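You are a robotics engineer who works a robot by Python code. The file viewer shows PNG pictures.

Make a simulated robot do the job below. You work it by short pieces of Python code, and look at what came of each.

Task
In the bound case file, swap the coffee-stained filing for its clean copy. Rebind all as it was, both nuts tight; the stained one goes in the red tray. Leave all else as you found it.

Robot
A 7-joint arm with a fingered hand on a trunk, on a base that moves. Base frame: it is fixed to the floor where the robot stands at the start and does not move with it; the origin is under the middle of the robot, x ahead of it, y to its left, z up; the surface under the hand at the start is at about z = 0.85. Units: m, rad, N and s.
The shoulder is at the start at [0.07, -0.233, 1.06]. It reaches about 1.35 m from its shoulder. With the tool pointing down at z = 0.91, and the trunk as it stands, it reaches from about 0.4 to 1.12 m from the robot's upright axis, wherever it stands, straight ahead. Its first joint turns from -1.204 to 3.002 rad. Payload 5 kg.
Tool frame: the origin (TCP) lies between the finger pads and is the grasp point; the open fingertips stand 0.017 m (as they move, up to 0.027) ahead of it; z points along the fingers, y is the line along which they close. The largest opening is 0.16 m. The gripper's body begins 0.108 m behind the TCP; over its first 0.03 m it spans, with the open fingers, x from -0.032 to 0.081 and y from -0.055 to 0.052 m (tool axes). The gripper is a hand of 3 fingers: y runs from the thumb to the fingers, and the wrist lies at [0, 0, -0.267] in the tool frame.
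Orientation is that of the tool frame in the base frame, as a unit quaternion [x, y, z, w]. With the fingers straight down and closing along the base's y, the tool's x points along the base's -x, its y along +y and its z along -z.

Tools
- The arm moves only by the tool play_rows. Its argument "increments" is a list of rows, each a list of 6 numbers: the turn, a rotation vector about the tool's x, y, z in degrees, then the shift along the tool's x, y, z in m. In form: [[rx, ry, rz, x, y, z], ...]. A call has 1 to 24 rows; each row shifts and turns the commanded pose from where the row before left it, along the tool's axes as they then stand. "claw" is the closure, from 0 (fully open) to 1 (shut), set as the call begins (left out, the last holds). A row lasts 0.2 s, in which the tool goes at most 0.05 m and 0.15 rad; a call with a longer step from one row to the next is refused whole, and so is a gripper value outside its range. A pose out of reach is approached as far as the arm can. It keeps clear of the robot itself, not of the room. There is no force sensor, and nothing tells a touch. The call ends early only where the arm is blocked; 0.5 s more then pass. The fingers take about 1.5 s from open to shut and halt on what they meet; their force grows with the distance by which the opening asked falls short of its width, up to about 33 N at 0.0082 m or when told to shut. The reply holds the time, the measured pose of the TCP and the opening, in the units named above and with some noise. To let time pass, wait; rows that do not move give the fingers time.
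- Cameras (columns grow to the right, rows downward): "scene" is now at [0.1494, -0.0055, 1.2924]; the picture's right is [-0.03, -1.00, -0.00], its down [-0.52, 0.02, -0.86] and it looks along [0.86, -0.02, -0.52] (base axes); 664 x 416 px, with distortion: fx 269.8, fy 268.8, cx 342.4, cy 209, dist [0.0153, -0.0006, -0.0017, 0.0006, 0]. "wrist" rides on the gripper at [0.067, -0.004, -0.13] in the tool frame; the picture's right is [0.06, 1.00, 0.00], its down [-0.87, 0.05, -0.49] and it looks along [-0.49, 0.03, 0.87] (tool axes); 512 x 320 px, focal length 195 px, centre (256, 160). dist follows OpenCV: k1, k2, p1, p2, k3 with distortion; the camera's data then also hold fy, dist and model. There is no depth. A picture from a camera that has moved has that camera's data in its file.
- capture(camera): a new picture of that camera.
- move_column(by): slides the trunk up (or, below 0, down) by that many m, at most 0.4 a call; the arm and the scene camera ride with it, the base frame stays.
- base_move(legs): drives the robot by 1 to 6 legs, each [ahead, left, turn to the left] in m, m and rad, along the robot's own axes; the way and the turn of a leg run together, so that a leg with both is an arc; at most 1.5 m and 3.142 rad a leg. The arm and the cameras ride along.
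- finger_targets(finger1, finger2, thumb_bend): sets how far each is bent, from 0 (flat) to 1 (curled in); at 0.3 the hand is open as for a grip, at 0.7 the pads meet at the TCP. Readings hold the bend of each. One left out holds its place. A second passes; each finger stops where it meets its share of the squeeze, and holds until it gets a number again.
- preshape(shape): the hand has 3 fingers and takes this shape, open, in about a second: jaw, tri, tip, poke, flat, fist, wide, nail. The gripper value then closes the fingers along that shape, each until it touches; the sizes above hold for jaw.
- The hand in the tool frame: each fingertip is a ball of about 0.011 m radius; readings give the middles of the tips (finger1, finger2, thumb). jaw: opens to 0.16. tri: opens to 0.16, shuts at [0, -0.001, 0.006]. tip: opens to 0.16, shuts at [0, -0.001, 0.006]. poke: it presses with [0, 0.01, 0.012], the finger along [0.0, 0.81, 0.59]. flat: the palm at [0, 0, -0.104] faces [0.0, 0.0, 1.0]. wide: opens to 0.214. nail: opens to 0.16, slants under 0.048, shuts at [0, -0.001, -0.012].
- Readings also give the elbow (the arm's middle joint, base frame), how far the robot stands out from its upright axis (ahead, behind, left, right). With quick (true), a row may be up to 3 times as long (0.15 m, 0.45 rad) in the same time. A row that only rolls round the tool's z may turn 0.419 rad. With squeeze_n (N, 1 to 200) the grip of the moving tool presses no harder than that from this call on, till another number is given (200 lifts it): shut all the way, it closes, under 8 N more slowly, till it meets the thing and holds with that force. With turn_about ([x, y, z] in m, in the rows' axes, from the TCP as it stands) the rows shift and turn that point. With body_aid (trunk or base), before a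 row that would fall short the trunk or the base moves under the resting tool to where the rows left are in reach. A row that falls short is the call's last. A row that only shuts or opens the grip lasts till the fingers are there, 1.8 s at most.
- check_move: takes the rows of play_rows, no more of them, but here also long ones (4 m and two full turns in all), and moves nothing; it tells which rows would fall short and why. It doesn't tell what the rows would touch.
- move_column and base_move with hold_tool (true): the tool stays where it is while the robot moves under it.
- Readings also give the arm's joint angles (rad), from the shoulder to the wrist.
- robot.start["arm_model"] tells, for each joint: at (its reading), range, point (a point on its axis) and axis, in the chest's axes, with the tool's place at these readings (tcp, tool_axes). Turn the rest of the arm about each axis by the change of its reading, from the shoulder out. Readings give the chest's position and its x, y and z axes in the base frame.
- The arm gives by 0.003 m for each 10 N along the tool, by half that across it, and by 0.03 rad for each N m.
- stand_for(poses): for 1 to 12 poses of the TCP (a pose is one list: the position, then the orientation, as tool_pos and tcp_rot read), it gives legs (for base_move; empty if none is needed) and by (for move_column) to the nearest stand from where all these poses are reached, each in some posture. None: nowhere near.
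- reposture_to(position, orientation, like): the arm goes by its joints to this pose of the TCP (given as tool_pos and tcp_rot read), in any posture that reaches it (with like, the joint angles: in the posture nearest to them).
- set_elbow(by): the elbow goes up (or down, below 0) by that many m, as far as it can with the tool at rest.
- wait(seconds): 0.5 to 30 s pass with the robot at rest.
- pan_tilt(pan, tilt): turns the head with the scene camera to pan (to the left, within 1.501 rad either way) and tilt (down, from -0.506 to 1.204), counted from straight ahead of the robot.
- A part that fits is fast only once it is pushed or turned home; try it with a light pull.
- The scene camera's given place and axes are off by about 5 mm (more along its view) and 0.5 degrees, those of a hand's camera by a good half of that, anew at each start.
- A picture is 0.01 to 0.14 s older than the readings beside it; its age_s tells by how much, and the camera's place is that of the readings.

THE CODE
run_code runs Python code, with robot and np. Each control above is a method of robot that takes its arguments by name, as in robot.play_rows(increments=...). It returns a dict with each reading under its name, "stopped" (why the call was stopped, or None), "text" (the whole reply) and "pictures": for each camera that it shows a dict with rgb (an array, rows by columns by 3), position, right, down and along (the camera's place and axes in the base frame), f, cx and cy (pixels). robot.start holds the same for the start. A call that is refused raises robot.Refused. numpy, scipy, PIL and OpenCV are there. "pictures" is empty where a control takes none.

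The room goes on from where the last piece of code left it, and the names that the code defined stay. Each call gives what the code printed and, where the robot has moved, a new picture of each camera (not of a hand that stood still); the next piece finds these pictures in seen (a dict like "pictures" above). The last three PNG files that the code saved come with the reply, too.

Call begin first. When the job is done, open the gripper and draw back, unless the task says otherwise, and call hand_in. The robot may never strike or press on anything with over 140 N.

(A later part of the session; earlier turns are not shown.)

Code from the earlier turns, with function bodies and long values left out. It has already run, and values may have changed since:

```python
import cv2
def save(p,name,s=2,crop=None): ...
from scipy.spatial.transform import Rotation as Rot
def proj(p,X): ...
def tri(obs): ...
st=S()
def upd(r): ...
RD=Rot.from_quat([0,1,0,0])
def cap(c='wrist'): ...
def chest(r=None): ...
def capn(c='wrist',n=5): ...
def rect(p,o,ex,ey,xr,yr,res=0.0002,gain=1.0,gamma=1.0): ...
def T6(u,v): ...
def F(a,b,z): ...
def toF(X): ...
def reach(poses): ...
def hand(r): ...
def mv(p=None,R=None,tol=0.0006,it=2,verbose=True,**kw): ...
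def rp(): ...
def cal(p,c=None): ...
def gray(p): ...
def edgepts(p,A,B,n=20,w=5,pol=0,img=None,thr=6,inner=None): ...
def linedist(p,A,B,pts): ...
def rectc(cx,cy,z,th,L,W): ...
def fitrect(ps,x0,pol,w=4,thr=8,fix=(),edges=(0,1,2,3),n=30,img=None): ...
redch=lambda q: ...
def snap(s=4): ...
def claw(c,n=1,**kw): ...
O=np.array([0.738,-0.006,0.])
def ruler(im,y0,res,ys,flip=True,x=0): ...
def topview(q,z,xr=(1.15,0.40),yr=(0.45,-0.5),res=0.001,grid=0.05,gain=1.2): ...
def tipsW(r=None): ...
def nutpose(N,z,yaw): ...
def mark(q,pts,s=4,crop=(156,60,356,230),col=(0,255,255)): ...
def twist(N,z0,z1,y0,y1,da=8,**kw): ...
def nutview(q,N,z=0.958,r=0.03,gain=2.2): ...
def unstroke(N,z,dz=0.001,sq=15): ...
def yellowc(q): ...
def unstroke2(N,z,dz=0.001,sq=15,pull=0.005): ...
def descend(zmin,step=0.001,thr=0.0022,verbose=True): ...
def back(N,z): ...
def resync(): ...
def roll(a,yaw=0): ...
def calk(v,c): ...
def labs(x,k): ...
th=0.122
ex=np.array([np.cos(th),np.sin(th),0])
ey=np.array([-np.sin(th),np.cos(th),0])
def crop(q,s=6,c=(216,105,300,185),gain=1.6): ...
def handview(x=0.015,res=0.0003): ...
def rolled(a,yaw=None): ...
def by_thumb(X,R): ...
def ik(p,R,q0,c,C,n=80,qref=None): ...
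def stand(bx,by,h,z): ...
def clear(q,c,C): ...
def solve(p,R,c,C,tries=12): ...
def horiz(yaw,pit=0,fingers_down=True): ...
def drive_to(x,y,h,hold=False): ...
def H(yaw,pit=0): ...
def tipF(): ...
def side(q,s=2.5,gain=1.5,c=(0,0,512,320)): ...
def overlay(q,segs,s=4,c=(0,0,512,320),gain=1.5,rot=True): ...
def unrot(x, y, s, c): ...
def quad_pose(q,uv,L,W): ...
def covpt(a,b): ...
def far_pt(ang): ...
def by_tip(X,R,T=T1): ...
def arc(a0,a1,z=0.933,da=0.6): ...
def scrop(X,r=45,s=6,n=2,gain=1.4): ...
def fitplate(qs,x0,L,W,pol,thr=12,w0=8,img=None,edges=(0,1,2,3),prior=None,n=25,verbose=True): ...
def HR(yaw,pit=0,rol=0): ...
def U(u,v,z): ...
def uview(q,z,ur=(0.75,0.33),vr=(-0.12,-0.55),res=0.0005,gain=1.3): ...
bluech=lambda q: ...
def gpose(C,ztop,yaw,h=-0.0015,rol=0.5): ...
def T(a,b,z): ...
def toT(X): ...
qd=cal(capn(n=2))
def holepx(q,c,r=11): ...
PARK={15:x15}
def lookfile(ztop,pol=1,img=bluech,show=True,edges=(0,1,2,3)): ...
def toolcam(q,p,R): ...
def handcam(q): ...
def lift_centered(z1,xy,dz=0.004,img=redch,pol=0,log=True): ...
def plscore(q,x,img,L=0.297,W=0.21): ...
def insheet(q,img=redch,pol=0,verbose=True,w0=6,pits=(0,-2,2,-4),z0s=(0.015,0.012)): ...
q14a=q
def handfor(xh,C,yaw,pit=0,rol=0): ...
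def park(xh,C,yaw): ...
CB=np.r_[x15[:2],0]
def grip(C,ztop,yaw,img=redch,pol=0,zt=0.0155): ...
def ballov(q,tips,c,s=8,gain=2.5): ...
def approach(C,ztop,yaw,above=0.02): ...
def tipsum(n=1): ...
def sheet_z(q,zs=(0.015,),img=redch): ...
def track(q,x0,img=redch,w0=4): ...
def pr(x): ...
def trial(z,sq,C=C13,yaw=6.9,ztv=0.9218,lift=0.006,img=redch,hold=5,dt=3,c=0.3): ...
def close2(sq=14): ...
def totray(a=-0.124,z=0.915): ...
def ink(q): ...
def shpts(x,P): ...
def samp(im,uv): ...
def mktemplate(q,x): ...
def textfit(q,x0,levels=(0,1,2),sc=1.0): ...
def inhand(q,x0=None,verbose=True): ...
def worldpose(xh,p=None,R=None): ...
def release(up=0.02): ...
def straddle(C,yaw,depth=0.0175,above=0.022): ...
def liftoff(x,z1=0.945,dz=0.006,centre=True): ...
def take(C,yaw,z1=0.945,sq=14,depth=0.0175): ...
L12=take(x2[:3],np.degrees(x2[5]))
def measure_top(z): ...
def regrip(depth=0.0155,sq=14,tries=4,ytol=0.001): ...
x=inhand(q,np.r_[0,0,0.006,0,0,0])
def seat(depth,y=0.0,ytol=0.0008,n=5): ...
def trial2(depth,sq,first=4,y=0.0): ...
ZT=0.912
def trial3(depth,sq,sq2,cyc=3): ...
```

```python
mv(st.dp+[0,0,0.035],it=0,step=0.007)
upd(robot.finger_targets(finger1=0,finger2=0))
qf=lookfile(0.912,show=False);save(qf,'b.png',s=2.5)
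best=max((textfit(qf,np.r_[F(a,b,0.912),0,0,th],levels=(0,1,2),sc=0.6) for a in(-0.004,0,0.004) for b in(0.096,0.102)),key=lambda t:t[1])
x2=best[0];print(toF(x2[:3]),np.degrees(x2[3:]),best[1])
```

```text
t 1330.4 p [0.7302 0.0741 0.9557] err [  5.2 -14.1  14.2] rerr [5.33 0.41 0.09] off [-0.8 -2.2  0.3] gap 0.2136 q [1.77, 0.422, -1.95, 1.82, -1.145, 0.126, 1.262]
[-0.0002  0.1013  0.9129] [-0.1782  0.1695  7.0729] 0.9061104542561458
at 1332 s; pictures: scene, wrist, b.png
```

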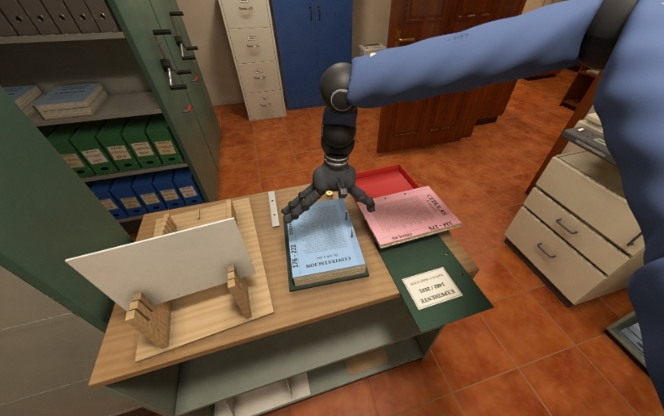

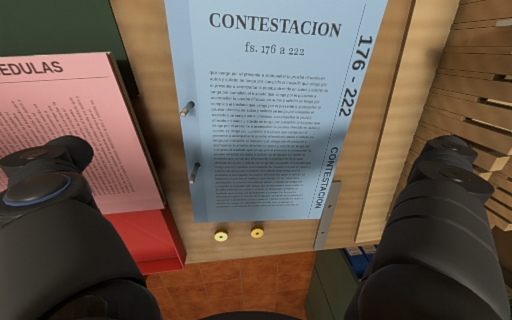

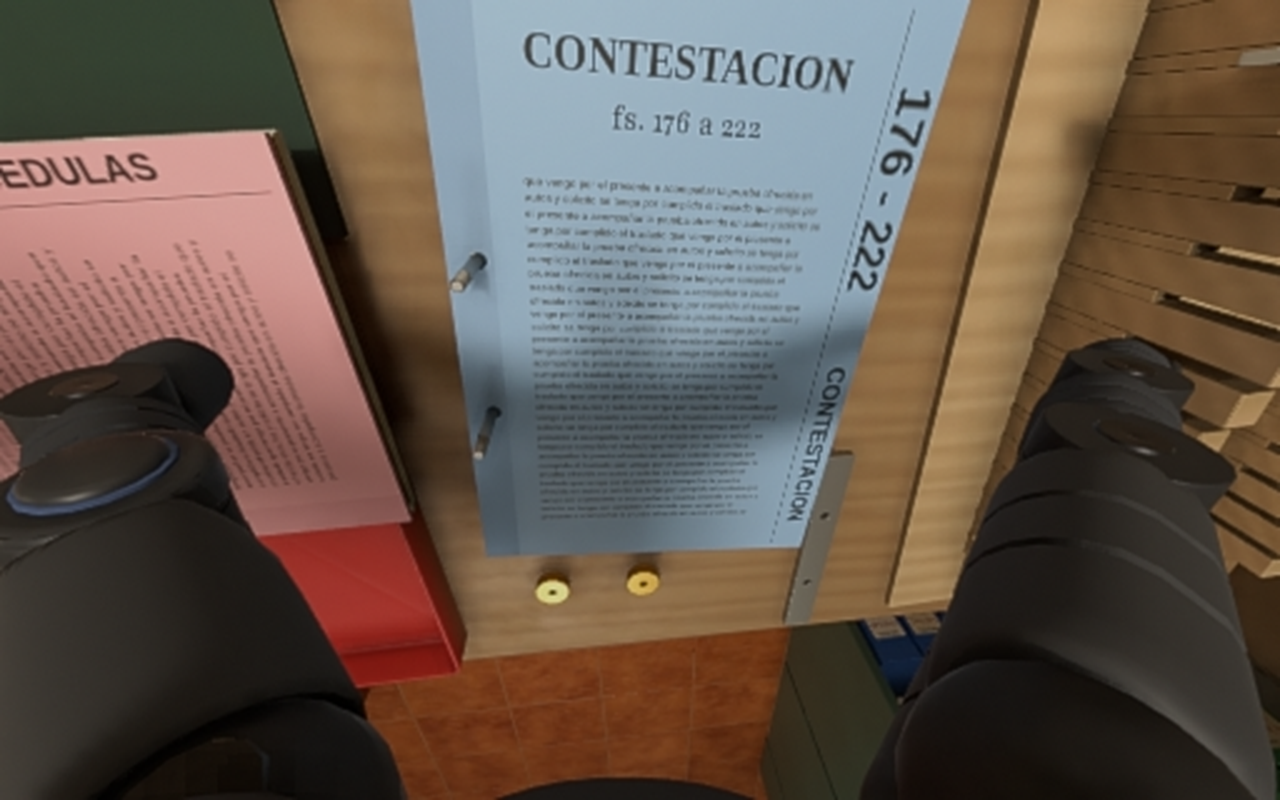

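```python
resync()
O_orig=O.copy();O=O+0.0093*ey
x2=measure_top(0.912)
def take(C,yaw,z1=0.946,sq=14,depth=0.0165,tries=4):
    straddle(C,yaw,depth)
    for k in range(tries):
        upd(robot.preshape(shape='wide'));x0=seat(depth);p0=st.dp.copy();zt=worldpose(x0)[0][2]
        close2(sq);x=inhand(cal(cap()),x0,verbose=False);s1=tipsum()[3]
        if np.linalg.norm(st.p-st.dp)>0.006: rp();raise RuntimeError('arm deflected')
        if x[2]<0.0143 or x[2]>0.0175: print('retry',pr(x0),pr(x),s1);continue
        mv(p0+[0,0,0.005],it=0,step=0.00125,verbose=False);x=inhand(cal(cap()),x,verbose=False);air=worldpose(x)[0][2]-zt
        print('closed %.1f'%s1,pr(x),tipsum()[3],'air %.1f'%(air*1e3))
        if x[2]>0.0137 and air>0.002: return x
        if air>0.001: mv(st.dp-[0,0,air],it=0,step=0.002,verbose=False)
    upd(robot.preshape(shape='wide'));raise RuntimeError('no good grip')
def liftoff(x,z1=0.946,dz=0.008,zmin=0.0122):
    qs=[];xy=st.dp[:2].copy()
    while st.dp[2]<z1-1e-6:
        e=np.r_[xy,0]-np.r_[st.p[:2],0];st.off=st.off+0.15*e
        mv(np.r_[xy,min(z1,st.dp[2]+dz)],it=0,step=0.002,verbose=False)
        q=cal(cap());x=inhand(q,x,verbose=False);qs.append((q,st.p.copy(),st.R,x));W=worldpose(x);print(np.round(toF(W[0])*1e3,1),np.round(W[1],1),tipsum()[3],pr(x))
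        if x[2]<zmin: print('LOW');break
    return qs
x=take(x2[:3]-[0,0,0.0007],np.degrees(x2[5]))
L11=liftoff(x)
save(scrop(F(-0.14,0.09,0.92),r=50,s=8,gain=1.1),'s.png',s=1)
```

```text
[0.0017 0.0919 0.9127] [-0.2051 -0.0039  6.9584] 0.914591527108067
in hand [-0.5  1.5 16.7] rpy [-0.86 -0.   -0.  ] corr 0.97
in hand [-0.8  0.5 17. ] rpy [-0.87 -0.03 -0.01] corr 0.97
t 1339.6 p [0.7261 0.0953 0.8967] err [-0.8 -0.2  1.1] rerr [ 0.19 -0.02  0.04] off [-1.7 -1.6  3. ] gap 0.2274 q [1.719, 0.316, -2.009, 1.759, -1.152, 0.066, 1.299]
closed 225.8 in hand [-0.8  0.8 11. ] rpy [-0.97 -0.02  0.02] 222.4 air -1.6
closed 224.6 in hand [-0.3  0.8 11.4] rpy [-0.76 -0.    0.03] 222.0 air 0.0
closed 225.6 in hand [ 0.4  0.3 11.5] rpy [-0.64 -0.02 -0.01] 221.2 air -0.1
closed 230.3 in hand [-0.2  0.4 14.1] rpy [-0.49  0.51  0.02] 228.5 air 1.3
Traceback (most recent call last):
  File "code132", line 24, in <module>
    x=take(x2[:3]-[0,0,0.0007],np.degrees(x2[5]))
  File "code132", line 15, in take
    upd(robot.preshape(shape='wide'));raise RuntimeError('no good grip')
                                      ^^^^^^^^^^^^^^^^^^^^^^^^^^^^^^^^^^
RuntimeError: no good grip
at 1362 s; pictures: scene, wrist, b.png
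```

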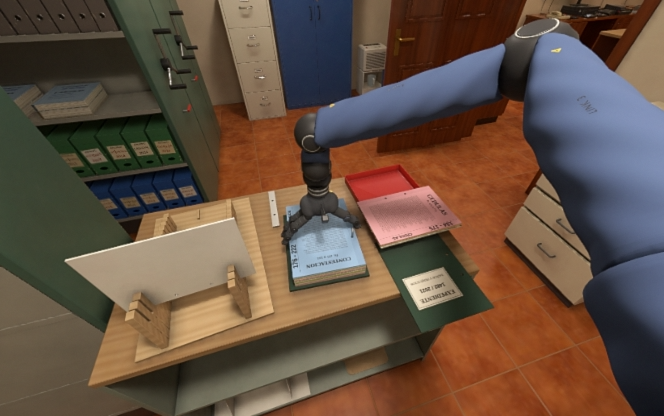

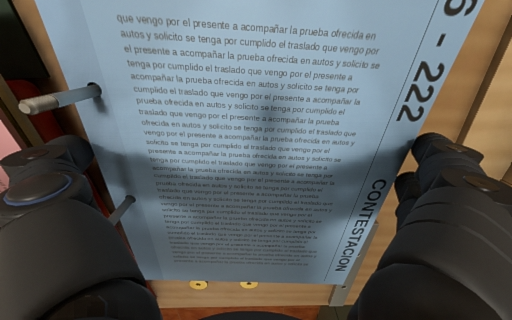

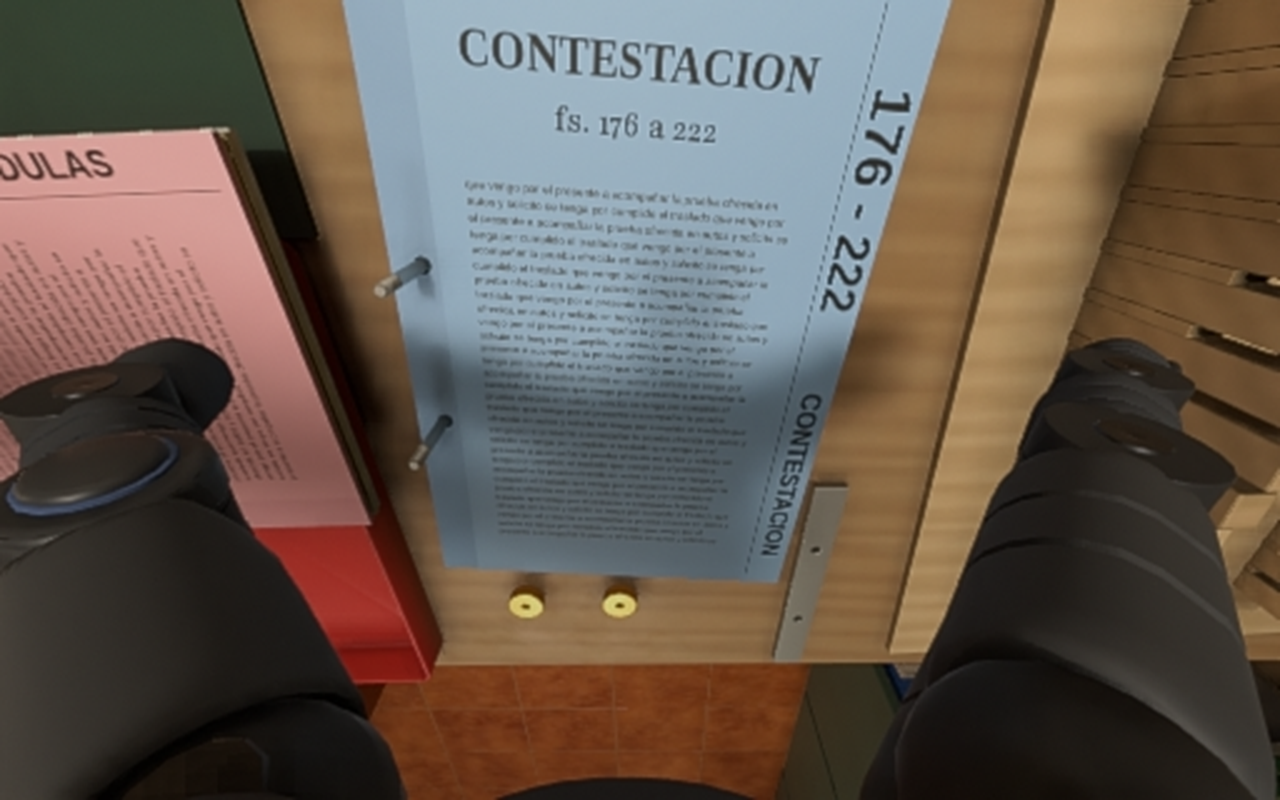

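```python
x=inhand(cal(cap()));rp()
for by in(0.003,0.005,0.01,-0.01,-0.005,-0.003):
    t0=st.r['t'];upd(robot.move_column(by=by));x=inhand(cal(cap()),x+[0,0,-by,0,0,0],verbose=False)
    print(by,'dt %.1f'%(st.r['t']-t0),st.p,st.r['chest position'],pr(x),st.r['joint angles'])
upd(robot.play_rows(increments=[[0]*6]));x=inhand(cal(cap()),x);rp()
```

```text
in hand [ 0.1 -0.2 12.9] rpy [-0.67 -0.01 -0.  ] corr 0.97
t 1361.9 p [0.7253 0.0956 0.9011] err [-0.7 -0.3  0.9] rerr [-0.04 -0.03  0.04] off [-1.7 -1.6  3. ] gap 0.2135 q [1.719, 0.318, -1.998, 1.765, -1.164, 0.065, 1.302]
0.003 dt 0.7 [0.7258 0.0953 0.9035] [0.0061, 0.0924, 1.3621] in hand [ 0.1 -0.5 10.1] rpy [-0.61  0.    0.01] [1.728, 0.314, -2.007, 1.766, -1.157, 0.07, 1.307]
0.005 dt 0.8 [0.7254 0.095  0.9078] [0.0062, 0.0918, 1.3692] in hand [ 0.1 -0.4  5. ] rpy [-0.64 -0.02  0.02] [1.726, 0.314, -2.004, 1.766, -1.161, 0.07, 1.306]
0.01 dt 0.9 [0.7265 0.0946 0.9174] [0.0072, 0.0926, 1.3765] in hand [-0.  -0.8 -5. ] rpy [-0.64 -0.01  0.03] [1.728, 0.314, -2.005, 1.766, -1.159, 0.07, 1.307]
-0.01 dt 0.9 [0.7266 0.0942 0.9094] [0.0071, 0.0925, 1.371] in hand [-0.2 -0.1  4.5] rpy [-0.67  0.01  0.02] [1.726, 0.314, -2.009, 1.766, -1.154, 0.068, 1.306]
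-0.005 dt 0.7 [0.7255 0.0965 0.903 ] [0.0067, 0.0923, 1.3659] in hand [-0.2 -0.5  9.9] rpy [-0.65 -0.02  0.03] [1.724, 0.312, -2.007, 1.765, -1.155, 0.068, 1.306]
-0.003 dt 0.6 [0.7258 0.0955 0.8999] [0.0086, 0.0921, 1.3629] in hand [-0.3 -0.4 12.6] rpy [-0.66 -0.    0.02] [1.724, 0.312, -2.007, 1.765, -1.155, 0.068, 1.306]
in hand [-0.2 -0.5 12.6] rpy [-0.65  0.01  0.02] corr 0.97
t 1366.8 p [0.7257 0.0956 0.8999] err [-0.3 -0.3 -0.3] rerr [-0.04 -0.03  0.04] off [-1.7 -1.6  3. ] gap 0.2134 q [1.724, 0.312, -2.007, 1.765, -1.155, 0.068, 1.306]
at 1367 s; pictures: scene, wrist
```

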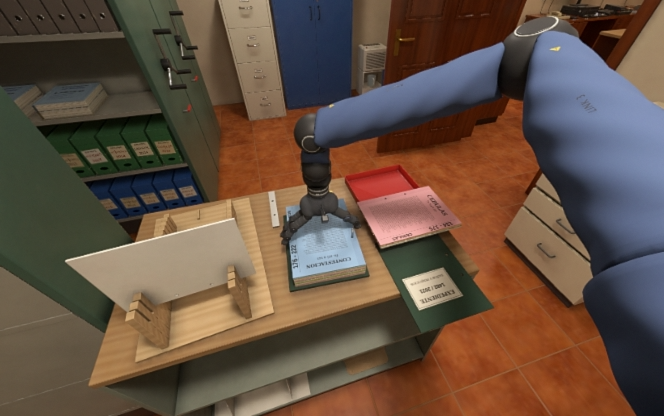

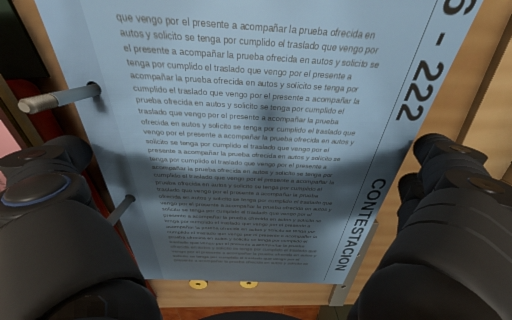

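```python
def col(by):
    upd(robot.move_column(by=float(by)));st.cp=st.cp+[0,0,by];st.dp=st.dp+[0,0,by]
    if st.r['stopped']: print('col stopped',st.r['stopped'])
def seat(depth,y=0.0,ytol=0.0006,n=6):
    Rh=st.dR*RD.inv();x=None
    for j in range(n):
        x=inhand(cal(cap()),x,verbose=False);e=x[:3]-[0,y,depth]
        if np.linalg.norm(e)>0.02: raise RuntimeError('far off')
        lat=abs(e[0])<0.0015 and abs(e[1])<ytol
        if lat and abs(e[2])<0.0004: break
        if j<n-1:
            if not lat and j<n-2: mv(st.dp+Rh.apply([e[0]*0.8,e[1]*0.8,0]),it=0,step=0.004,verbose=False)
            else: col(e[2]);x=x-[0,0,e[2],0,0,0]
    return x
def take(C=None,yaw=None,sq=14,depth=0.016,tries=4):
    if C is not None: straddle(C,yaw,depth)
    for k in range(tries):
        upd(robot.preshape(shape='wide'));x0=seat(depth)
        close2(sq);x1=inhand(cal(cap()),x0,verbose=False);s1=tipsum()[3]
        if np.linalg.norm(st.p-st.dp)>0.006: rp();raise RuntimeError('arm deflected')
        if x1[2]<0.0140: print('retry',pr(x0),pr(x1),s1);continue
        col(0.004);x=inhand(cal(cap()),x1,verbose=False)
        print('x0',np.round(x0[:3]*1e3,1),'closed %.1f z %.1f'%(s1,x1[2]*1e3),'lifted',pr(x),tipsum()[3])
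        if x[2]>0.0135 and x1[2]-x[2]<0.0022: return x
        col(-0.004)
    upd(robot.preshape(shape='wide'));raise RuntimeError('no good grip')
def liftoff(x,z1=0.946,dz=0.008,zmin=0.0122):
    qs=[]
    while st.dp[2]<z1-1e-4:
        col(min(dz,z1-st.dp[2]+0.0005))
        q=cal(cap());x=inhand(q,x,verbose=False);qs.append((q,st.p.copy(),st.R,x));W=worldpose(x);print(np.round(toF(W[0])*1e3,1),np.round(W[1],1),tipsum()[3],pr(x))
        if x[2]<zmin: print('LOW');break
    return qs
x=take()
L11=liftoff(x)
save(np.hstack([crop(l[0],s=2,c=(40,50,160,240),gain=1.3) for l in L11]),'a.png',s=1)
save(scrop(F(-0.14,0.09,0.92),r=50,s=8,gain=1.1),'s.png',s=1)
```

```text
x0 [-0.1  0.1 15.7] closed 229.3 z 14.4 lifted in hand [-0.1 -0.  13.6] rpy [-0.63  0.45  0.08] 229.4
[  0.4  92.3 922.8] [ 7.2  0.9 -0.2] 229.4 in hand [-0.1 -0.1 13.2] rpy [-0.71  0.93  0.07]
[ -0.3  93.6 929.7] [ 7.1  1.3 -0.3] 229.4 in hand [-0.1 -0.1 13. ] rpy [-0.73  1.33  0.07]
[  0.5  92.3 936.8] [ 7.4  8.5 -0.5] 227.6 in hand [ 0.  -0.2 11.4] rpy [-1.17  8.41  0.18]
LOW
at 1374 s; pictures: scene, wrist, a.png, s.png
```

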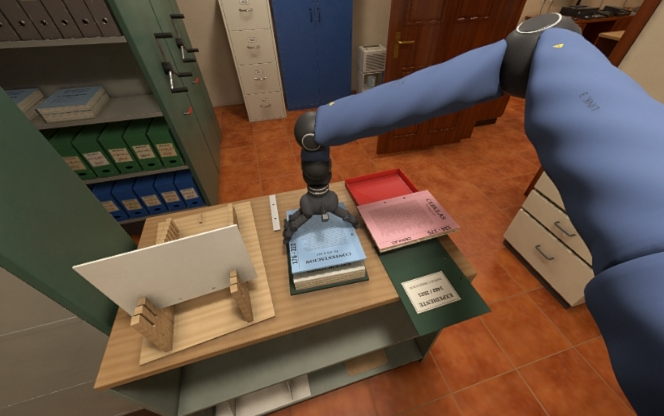

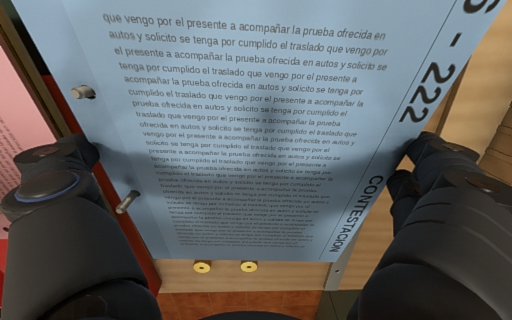

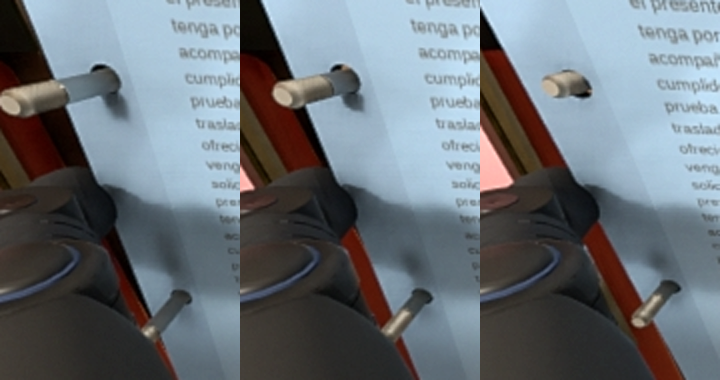

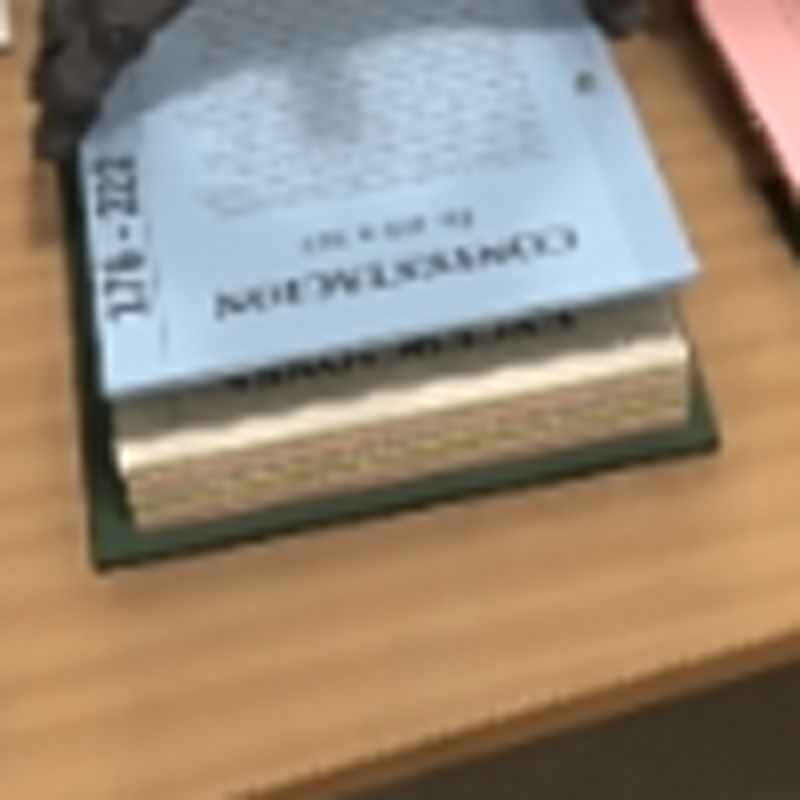

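```python
for by in(-0.008,-0.008,-0.008):
    col(by);x=inhand(cal(cap()),x)
print(worldpose(x))
upd(robot.preshape(shape='wide'));upd(robot.finger_targets(finger1=0,finger2=0))
OBS=[]
def obs():
    q=cal(capn(n=3));x=inhand(q,np.r_[0,0,0.912-st.p[2],0,0,0] if not OBS else np.r_[OBS[-1][1][:3]-(st.dR*RD.inv()).inv().apply(st.dp-OBS[-1][4]),OBS[-1][1][3:]]);OBS.append((q,x,st.p.copy(),st.R,st.dp.copy()))
obs();col(0.02);obs();col(0.025);obs()
mv(st.dp-0.04*ey,it=0,step=0.01,verbose=False);obs()
mv(st.dp-0.04*ex+0.04*ey,it=0,step=0.01,verbose=False);obs()
mv(st.dp+0.04*ex,it=0,step=0.01,verbose=False);obs()
ims=[]
for q,x,p,R,_ in OBS:
    row=[]
    for a in(-0.04,0.04):
        u,v=proj(handcam(q),shpts(x,np.array([[a,-0.0915,0.039]])))[0];u,v=int(max(u,15)),int(v);print((u-15,v-15),end=' ')
        row.append(crop(q,s=9,c=(u-15,v-15,u+15,v+15),gain=1.3))
    ims.append(np.vstack(row));print()
save(np.hstack(ims),'a.png',s=1)
```

```text
in hand [0.2 2.9 3.2] rpy [-5.07  0.02  0.  ] corr 0.97
in hand [-0.1  3.2  3.8] rpy [-4.32  0.04  0.11] corr 0.97
in hand [-0.   3.5  4.4] rpy [-3.93  0.09  0.12] corr 0.97
(array([0.7258, 0.0958, 0.9134]), array([ 7.001 ,  0.0306, -1.0672]))
in hand [ 0.8  0.1 11.6] rpy [-0.64  0.01  0.  ] corr 0.97
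in hand [ 0.7 -0.  -7.1] rpy [-0.56 -0.08  0.01] corr 0.96
in hand [  0.4  -0.5 -33.2] rpy [-0.63 -0.02  0.  ] corr 0.94
in hand [  0.   39.8 -34.1] rpy [-0.77  0.05  0.01] corr 0.94
in hand [ 40.5  -0.5 -33. ] rpy [-0.59  0.09 -0.01] corr 0.92
in hand [ -0.1   0.5 -33.6] rpy [-0.66 -0.13  0.03] corr 0.94
(9, 90) (79, 226) 
(50, 80) (99, 202) 
(86, 71) (119, 177) 
(155, 75) (171, 179) 
(105, 132) (130, 212) 
(88, 70) (120, 176)
at 1385 s; pictures: scene, wrist, a.png
```

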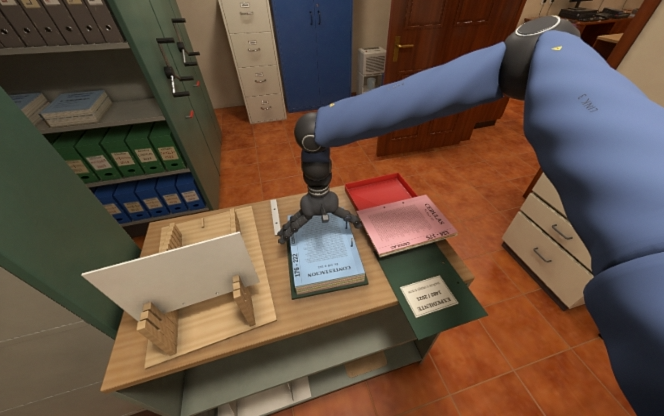

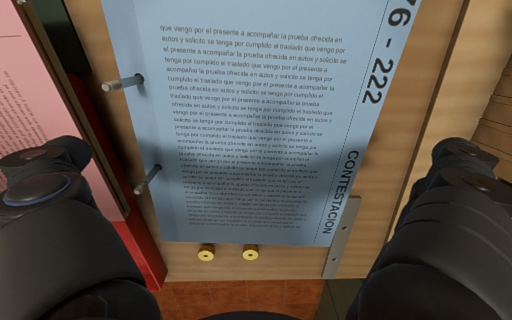

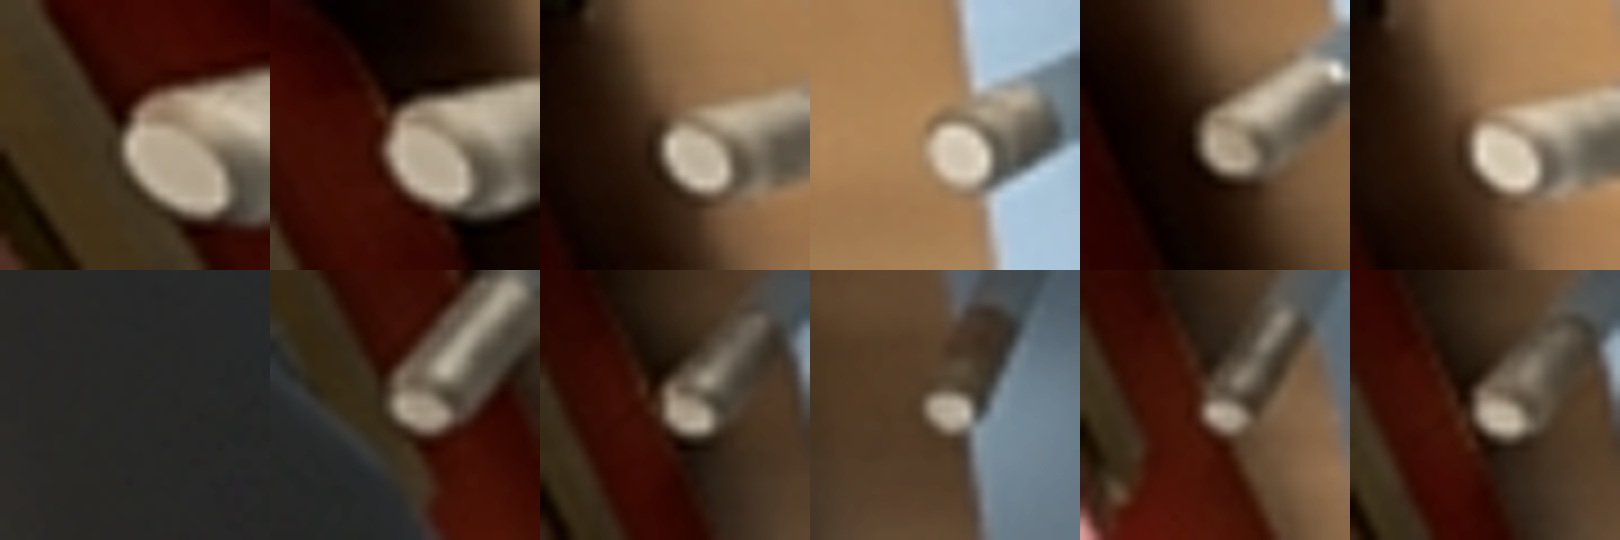

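```python
org=[[(9,90),(79,226)],[(50,80),(99,202)],[(86,71),(119,177)],[(155,75),(171,179)],[(105,132),(130,212)],[(88,70),(120,176)]]
pn=[(178,170),(162,163),(158,158),(151,156),(153,150),(157,159)]
pf=[None,(152,142),(150,144),(139,141),(146,144),(151,144)]
def sheetcam(q,x):
    d=handcam(q);Ri=Rot.from_rotvec(x[3:]).inv();d['position']=Ri.apply(d['position']-x[:3])
    for k in('right','down','along'): d[k]=Ri.apply(d[k])
    return d
TP=[]
for j,P in enumerate((pn,pf)):
    o=[(sheetcam(OBS[i][0],OBS[i][1]),org[i][j][0]+(P[i][0]+.5)/9-.5,org[i][j][1]+(P[i][1]+.5)/9-.5) for i in range(6) if P[i]]
    X,r=tri(o);TP.append(X);print(np.round(X*1e3,2),r)
Ws=[worldpose(x,p,R) for q,x,p,R,_ in OBS]
Cw=np.mean([w[0] for w in Ws],0);Ew=np.mean([w[1] for w in Ws],0);print(Cw,Ew,np.std([w[0] for w in Ws],0))
TW=[Cw+Rot.from_euler('ZYX',Ew,degrees=True).apply(X) for X in TP];print([toF(t) for t in TW],np.degrees(np.arctan2(*(TW[1]-TW[0])[[1,0]])))
# holes of this sheet in its own frame
for q,x,p,R,_ in OBS[:1]+OBS[3:4]:
    pass
im=[rect(sheetcam(q,x),[a,-0.091,0],[0,1,0],[1,0,0],(-0.01,0.01),(-0.01,0.01),res=0.00005,gain=1.4) for q,x in ((q14a,inhand(q14a)),(qd,inhand(qd)),(L12[-1][0],L12[-1][3])) for a in(-0.04,0.04)]
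im=[cv2.circle(i.copy(),(200,200),80,(0,255,255),1) for i in im]
save(np.vstack([np.hstack(im[0::2]),np.hstack(im[1::2])]),'a.png',s=1)
```

```text
[-38.8  -91.76  37.87] [0.0001, 0.0001, 0.0001, 0.0001, 0.0001, 0.0]
[ 41.11 -92.06  37.61] [0.0003, 0.0, 0.0001, 0.0, 0.0003]
[0.7258 0.0951 0.9127] [ 7.116  -0.0237 -0.1646] [0.0004 0.0005 0.0004]
[array([-0.0384,  0.0008,  0.9508]), array([0.0415, 0.0007, 0.9506])] 6.905913734110667
in hand [-0.7  0.  13.1] rpy [-0.82 -2.65 -0.19] corr 0.97
in hand [ 1.5  0.2 12.7] rpy [-0.85  0.54  0.16] corr 0.92
at 1385 s; pictures: a.png
```

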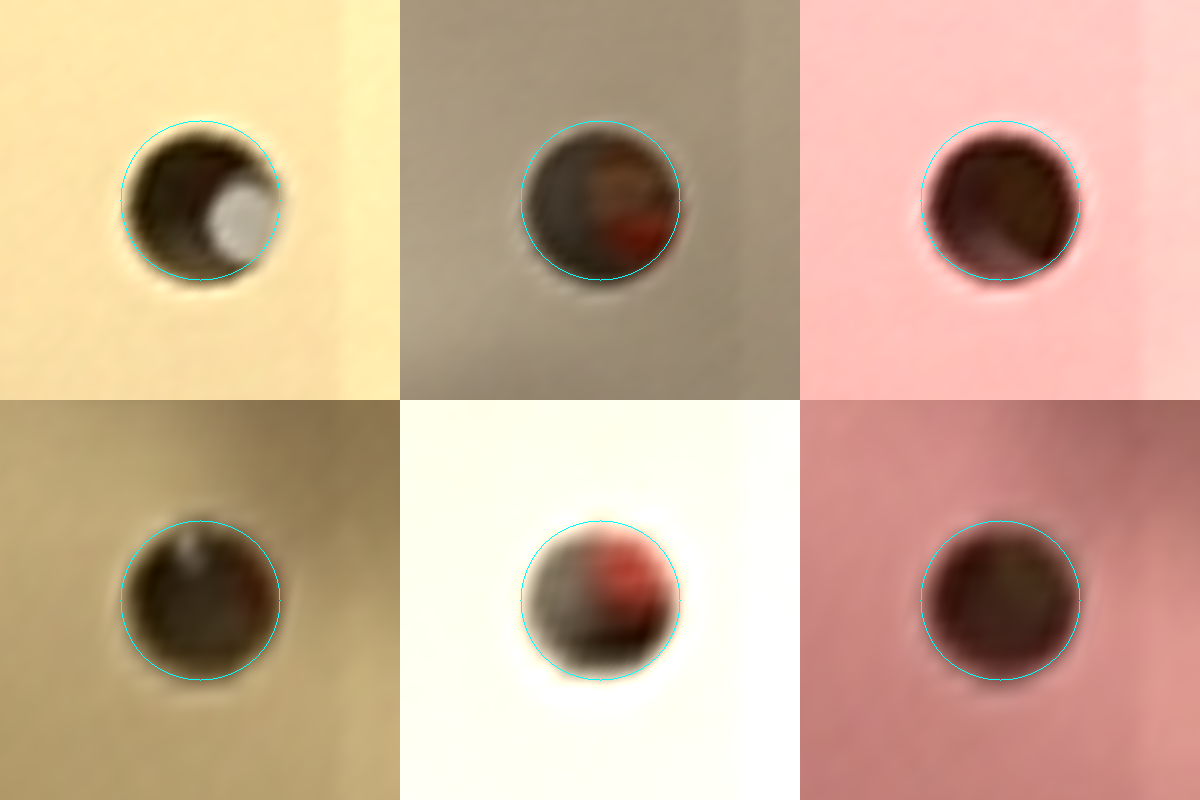

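```python
HOLES=np.array([[-0.0396,-0.0908,0],[0.0401,-0.0909,0]])
ANG=np.linspace(0,2*np.pi,32,endpoint=False);CIR=np.stack([np.cos(ANG),np.sin(ANG),0*ANG],1)
def findtip(cam,X0,rad=0.004,r0=0.0019,show=False):
    """bright disc near X0 in the horizontal plane of cam's frame"""
    res=0.0001;n=int((rad+0.004)/res)
    g=rect(cam,X0,[1,0,0],[0,1,0],(-n*res,n*res+1e-6),(-n*res,n*res+1e-6),res=res).astype(np.float32).sum(2)
    g=np.log(g+30)
    yy,xx=np.mgrid[-35:36,-35:36]*res;r=np.hypot(xx,yy)
    def ring(r1,w): k=np.exp(-0.5*((r-r1)/w)**2);return (k/k.sum()).astype(np.float32)
    # per-sector contrast, softly saturated
    sc=np.zeros_like(g);ang=np.arctan2(yy,xx)
    for a in np.linspace(-np.pi,np.pi,12,endpoint=False):
        wa=np.exp(8*(np.cos(ang-a)-1));ki=ring(r0-0.0006,0.0002)*wa;ko=ring(r0+0.0005,0.0002)*wa
        sc+=np.tanh(cv2.filter2D(g,-1,(ki/ki.sum()-ko/ko.sum()).astype(np.float32))/0.25)
    m=int(rad/res);w=sc[n-m:n+m+1,n-m:n+m+1];j,i=np.unravel_index(w.argmax(),w.shape)
    return np.array(X0)+[(i-m)*res,(j-m)*res,0],float(w.max()/12)
for q,x,p,R,_ in OBS:
    c=sheetcam(q,x);print([(np.round((findtip(c,X+[0.001,-0.001,0])[0]-X)*1e3,2).tolist(),round(findtip(c,X)[1],2)) for X in TP])
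```

```text
[([0.0, -0.1, 0.0], 0.96), ([-2.1, 3.0, 0.0], 0.05)]
[([0.0, -0.1, 0.0], 0.96), ([0.2, 0.0, 0.0], 0.95)]
[([0.0, -0.1, 0.0], 0.97), ([0.0, -0.1, 0.0], 0.95)]
[([0.0, -0.1, 0.0], 0.95), ([0.1, -0.1, 0.0], 0.96)]
[([0.0, -0.2, 0.0], 0.89), ([0.2, -0.1, 0.0], 0.95)]
[([0.0, -0.1, 0.0], 0.96), ([0.0, -0.1, 0.0], 0.96)]
at 1385 s; pictures: none, as the robot has not moved
```

```python
FYAW=6.9
def holeoff(q,x,htip):
    X,s=findtip(sheetcam(q,x),HOLES[0]+[0,0,htip],rad=0.003);return (X-HOLES[0])[:2],s
def centre_rest(x,htip,tol=0.00045,n=4):
    Rh=st.dR*RD.inv()
    for j in range(n+1):
        q=cal(cap());x=inhand(q,x,verbose=False);e,s=holeoff(q,x,htip)
        print('  post off',np.round(e*1e3,2),'s %.2f'%s,pr(x),tipsum()[3])
        if s<0.6: raise RuntimeError('tip not found')
        if np.linalg.norm(e)<tol or j==n: break
        mv(st.dp+Rh.apply(np.r_[e*0.85,0]),it=0,verbose=False)
    return x
def take(C=None,yaw=None,sq=14,depth=0.016,tries=4,htip=None):
    if C is not None: straddle(C,yaw,depth)
    for k in range(tries):
        upd(robot.preshape(shape='wide'));x0=seat(depth)
        upd(robot.play_rows(increments=[[0]*6]*3,claw=0.3,squeeze_n=4))
        if htip is not None:
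            x0=centre_rest(x0,htip)
            if abs(x0[2]-depth)>0.0012:
                print('depth drifted');continue
        upd(robot.play_rows(increments=[[0]*6]*3,claw=0.3,squeeze_n=sq))
        q=cal(cap());x1=inhand(q,x0,verbose=False);s1=tipsum()[3]
        if htip is not None: print('  post off after squeeze',np.round(holeoff(q,x1,htip)[0]*1e3,2))
        if np.linalg.norm(st.p-st.dp)>0.006: rp();raise RuntimeError('arm deflected')
        if x1[2]<0.0142: print('retry',pr(x0),pr(x1),s1);continue
        col(0.004);x=inhand(cal(cap()),x1,verbose=False)
        print('x0',np.round(x0[:3]*1e3,1),'closed %.1f z %.1f'%(s1,x1[2]*1e3),'lifted',pr(x),tipsum()[3])
        if x[2]>0.0137 and x1[2]-x[2]<0.0022: return x
        col(-0.004)
    upd(robot.preshape(shape='wide'));raise RuntimeError('no good grip')
def liftoff(x,z1=0.946,dz=0.006,zmin=0.0125,dp=2.0):
    qs=[];p0=x[4];z0=st.dp[2]
    while st.dp[2]<z1-1e-4:
        col(min(dz,z1-st.dp[2]+0.0005))
        q=cal(cap());x=inhand(q,x,verbose=False);qs.append((q,st.p.copy(),st.R,x));W=worldpose(x);print(np.round(toF(W[0])*1e3,1),np.round(W[1],1),tipsum()[3],pr(x))
        if (x[2]<zmin or abs(np.degrees(x[4]-p0))>dp) and W[0][2]<0.952:
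            print('ABORT: lowering');col(z0-0.003-st.dp[2]);upd(robot.preshape(shape='wide'));raise RuntimeError('lift aborted')
    return qs
col(-0.045)
mv(st.dp+0.0*ex,rolled(0.3,FYAW),it=0,verbose=False)
x=take(htip=0.0378,depth=0.0162)
L11=liftoff(x)
save(np.hstack([crop(l[0],s=2,c=(40,50,160,240),gain=1.3) for l in L11]),'a.png',s=1)
```

```text
post off [ 0.9 -1.2] s 0.95 in hand [ 0.1  0.3 16.3] rpy [-0.67  0.    0.  ] 231.8
  post off [ 0.6 -1.1] s 0.96 in hand [-0.3  0.9 16.2] rpy [-0.58  0.01 -0.02] 232.6
  post off [ 0.  -0.5] s 0.96 in hand [-0.4  0.9 16.1] rpy [-0.58  0.02 -0.04] 232.6
  post off [-0.4  0. ] s 0.94 in hand [-0.2  0.8 16.1] rpy [-0.6   0.01 -0.01] 232.6
  post off after squeeze [-0.3  0.3]
x0 [-0.2  0.8 16.1] closed 230.5 z 15.6 lifted in hand [-0.1  0.5 14.9] rpy [-0.78 -0.   -0.01] 228.4
[  2.2  92.  921.5] [ 7.1 -0.2 -0.3] 228.4 in hand [-0.1  0.5 14.7] rpy [-0.78 -0.14 -0.01]
[  2.1  91.7 926.6] [ 7.1 -0.1 -0.3] 228.4 in hand [-0.1  0.5 14.5] rpy [-0.78 -0.23 -0.01]
[  1.5  91.1 932.7] [ 7.1 -0.3 -0.3] 228.4 in hand [-0.1  0.5 14.5] rpy [-0.78 -0.25 -0.01]
[  1.7  91.  939.4] [ 7.1 -0.4 -0.3] 228.4 in hand [-0.1  0.5 14.3] rpy [-0.79 -0.36 -0.01]
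[  2.1  90.  943.7] [ 7.1  1.  -0.4] 227.4 in hand [-0.1  0.2 13.9] rpy [-0.87  1.01 -0.01]
[  2.2  91.2 949.9] [ 7.1  0.9 -0.4] 227.4 in hand [-0.1  0.2 13.7] rpy [-0.88  0.92 -0.02]
[  2.7  89.6 955.4] [ 7.1  0.8 -0.4] 227.4 in hand [-0.1  0.2 13.5] rpy [-0.89  0.83 -0.03]
[  2.6  90.8 959.6] [ 7.1  0.7 -0.4] 227.4 in hand [-0.1  0.2 13.5] rpy [-0.9   0.77 -0.03]
at 1399 s; pictures: scene, wrist, a.png
```

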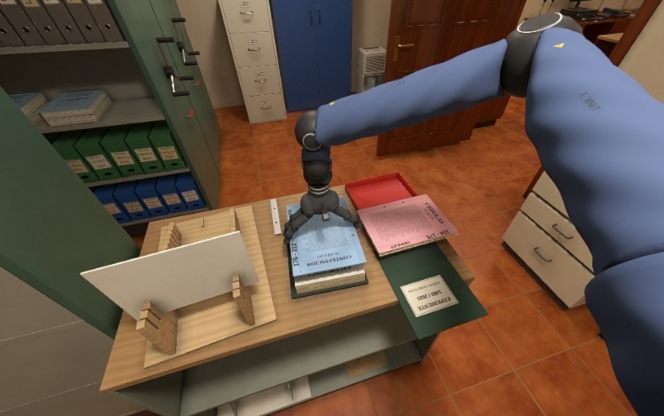

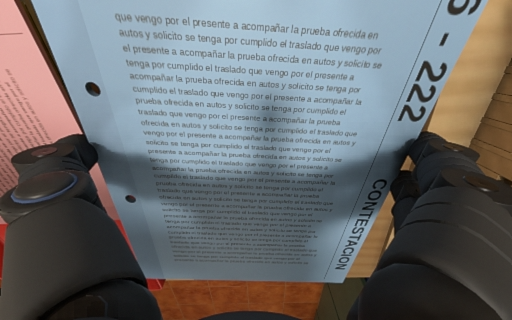

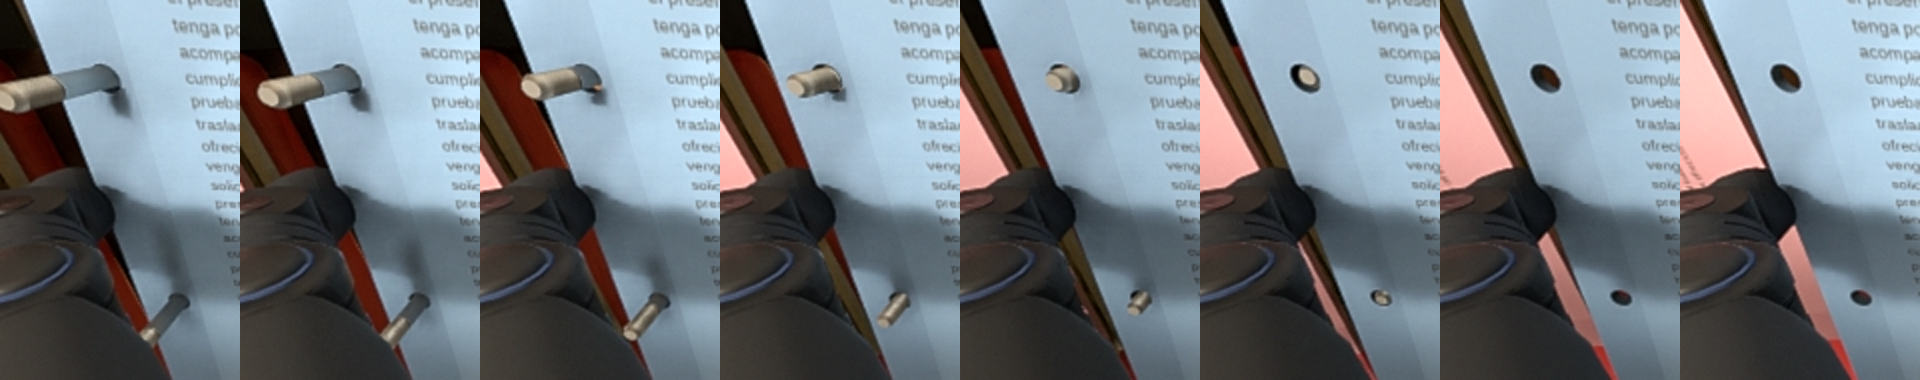

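```python
def totray(a=-0.124,z=0.915):
    mv(np.r_[st.dp[:2],0.965],it=0,step=0.01,verbose=False)
    mv(T(a,-0.002,0.965),rolled(0.3,60),it=0,step=0.025,astep=0.1,verbose=False)
    mv(T(a,-0.002,0.95),rolled(0.3,103),it=0,step=0.012,astep=0.1,verbose=False)
    col(z-0.95);rp()
    return cal(cap())
def park(xh,C,yaw):
    p,R=handfor(xh,C,yaw)
    mv(p+[0,0,0.006],R,it=1,step=0.008,verbose=False)
    col(-0.0065);rp()
    return release()
q=totray(z=0.917);xh=inhand(q,L11[-1][3])
W=park(xh,CB+[0,0,0.9108],102.9);print(toT(W[0]),W[1]);PARK[11]=W
mv(st.dp+[0,0,0.05],it=0,step=0.03,verbose=False)
x2=measure_top(0.9075);print(st.r['chest position'])
```

```text
t 1406.4 p [ 0.7968 -0.2103  0.919 ] err [ 0.2 -1.5  2. ] rerr [-0.1  -0.31 -0.57] off [-1.7 -1.6  3. ] gap 0.2084 q [1.819, 0.688, -2.175, 1.686, -1.112, 0.133, -0.822]
in hand [-0.   0.1 13. ] rpy [-0.82 -0.69  0.  ] corr 0.92
t 1408.5 p [ 0.7971 -0.2084  0.8974] err [ 0.8 -0.3  0.1] rerr [-0.27 -0.04  0.02] off [-1.3 -0.1  0.7] gap 0.2091 q [1.803, 0.667, -2.182, 1.67, -1.115, 0.126, -0.826]
wide 0.2134 [0.1, 0.1, 0.0] [[0.0148, 0.1161, -0.01], [-0.0154, 0.1158, -0.0097], [-0.0007, -0.1172, -0.0142]]
in hand [-0.2  0.3 13.5] rpy [-0.98 -0.98 -0.01] corr 0.93
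[-0.1246 -0.0001  0.9111] [102.9014  -0.101   -0.0656]
[0.0014 0.0905 0.9076] [-0.0992  0.1617  7.0625] 0.7282114165809059
[0.0073, 0.0937, 1.3647]
at 1417 s; pictures: scene, wrist, b.png
```

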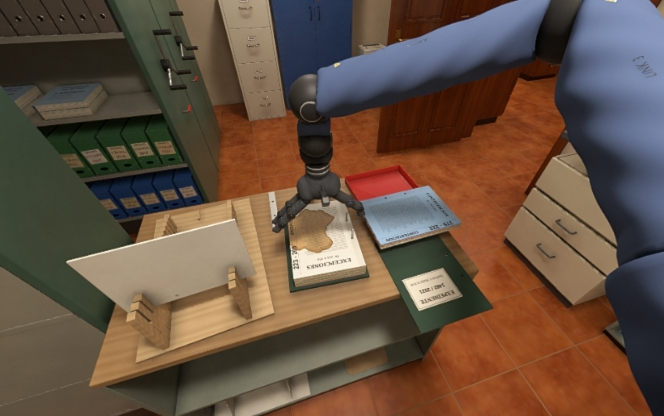

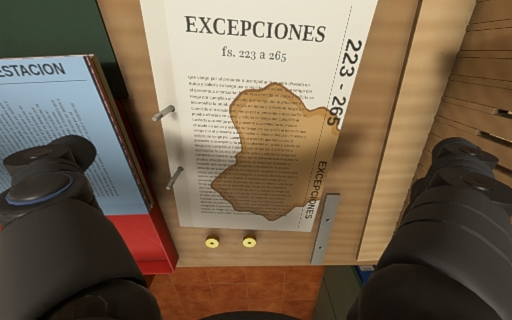

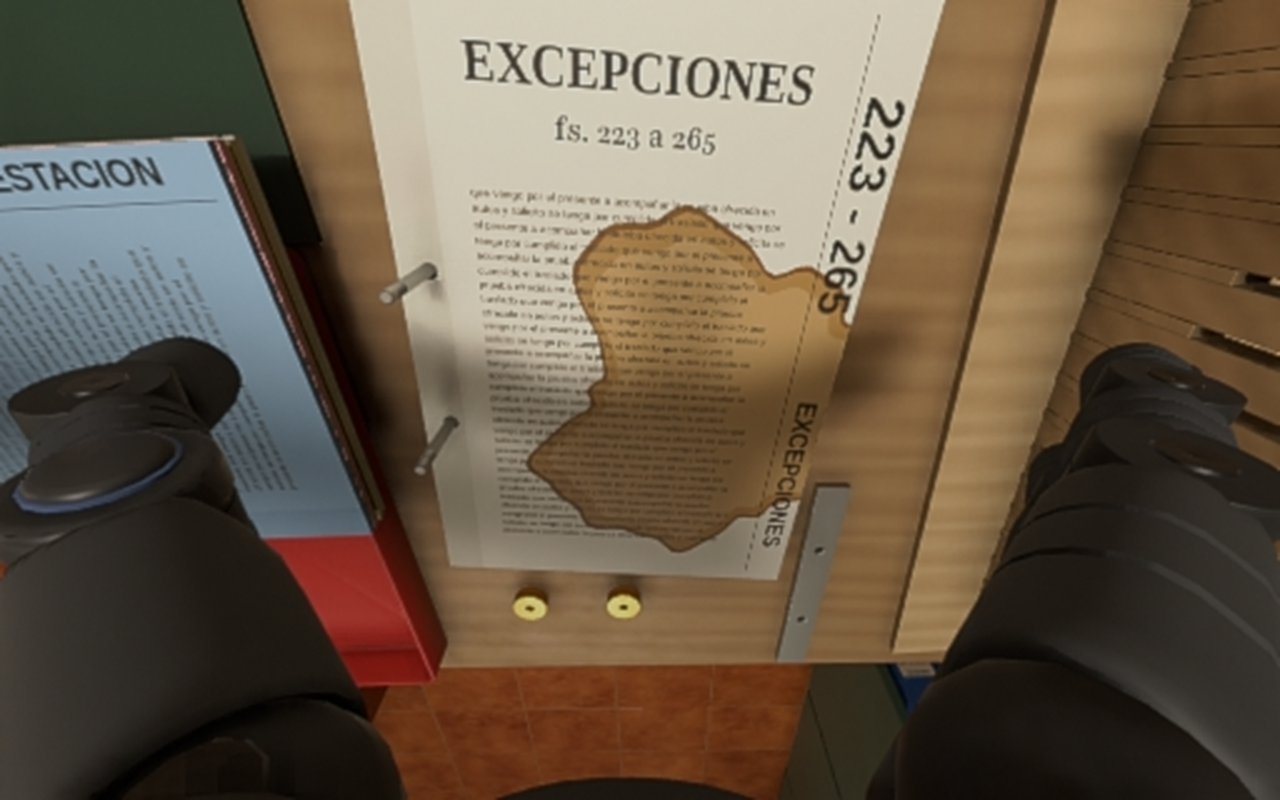

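```python
CTHR=0.7
def inhand(q,x0=None,verbose=True):
    h=handcam(q);best=None
    for st0 in([x0] if x0 is not None else [])+[np.r_[a,0,z,0,0,0] for a,z in((0,0.014),(0.002,0.011),(-0.002,0.017),(0.003,0.017),(-0.003,0.011))]:
        x,c=textfit(h,st0,levels=(1,2) if st0 is x0 else (0,1,2))
        if best is None or c>best[1]: best=(x,c)
        if c>CTHR: break
    if verbose or best[1]<CTHR-0.1: print(pr(best[0]),'corr %.2f'%best[1])
    if best[1]<0.5: raise RuntimeError('text fit lost')
    return best[0]
def straddle(C,yaw,depth=0.016,above=0.022):
    R=rolled(0.3,yaw);Rh=R*RD.inv();p=np.array(C)-Rh.apply([0,0.0003,depth]);sh=R.apply([0,-0.003,0])
    mv(p+sh+[0,0,above],R,it=1,step=0.03,verbose=False)
    col(-above+0.002)
    mv(p+[0,0,0.002],R,it=0,step=0.004,verbose=False)
    return seat(depth)
xs=sheetcam(qf,np.zeros(6))
qn=cal(capn(n=2));xw=x2
straddle(x2[:3],FYAW-0.1,0.0162)
q=cal(cap());x=inhand(q);print(holeoff(q,x,0.0429));save(q,'a.png',s=2)
```

```text
in hand [ 0.2 -0.2 15.8] rpy [-0.43  0.02  0.22] corr 0.85
(array([-0.0008,  0.0005]), 0.9721657633781433)
at 1422 s; pictures: scene, wrist, a.png
```

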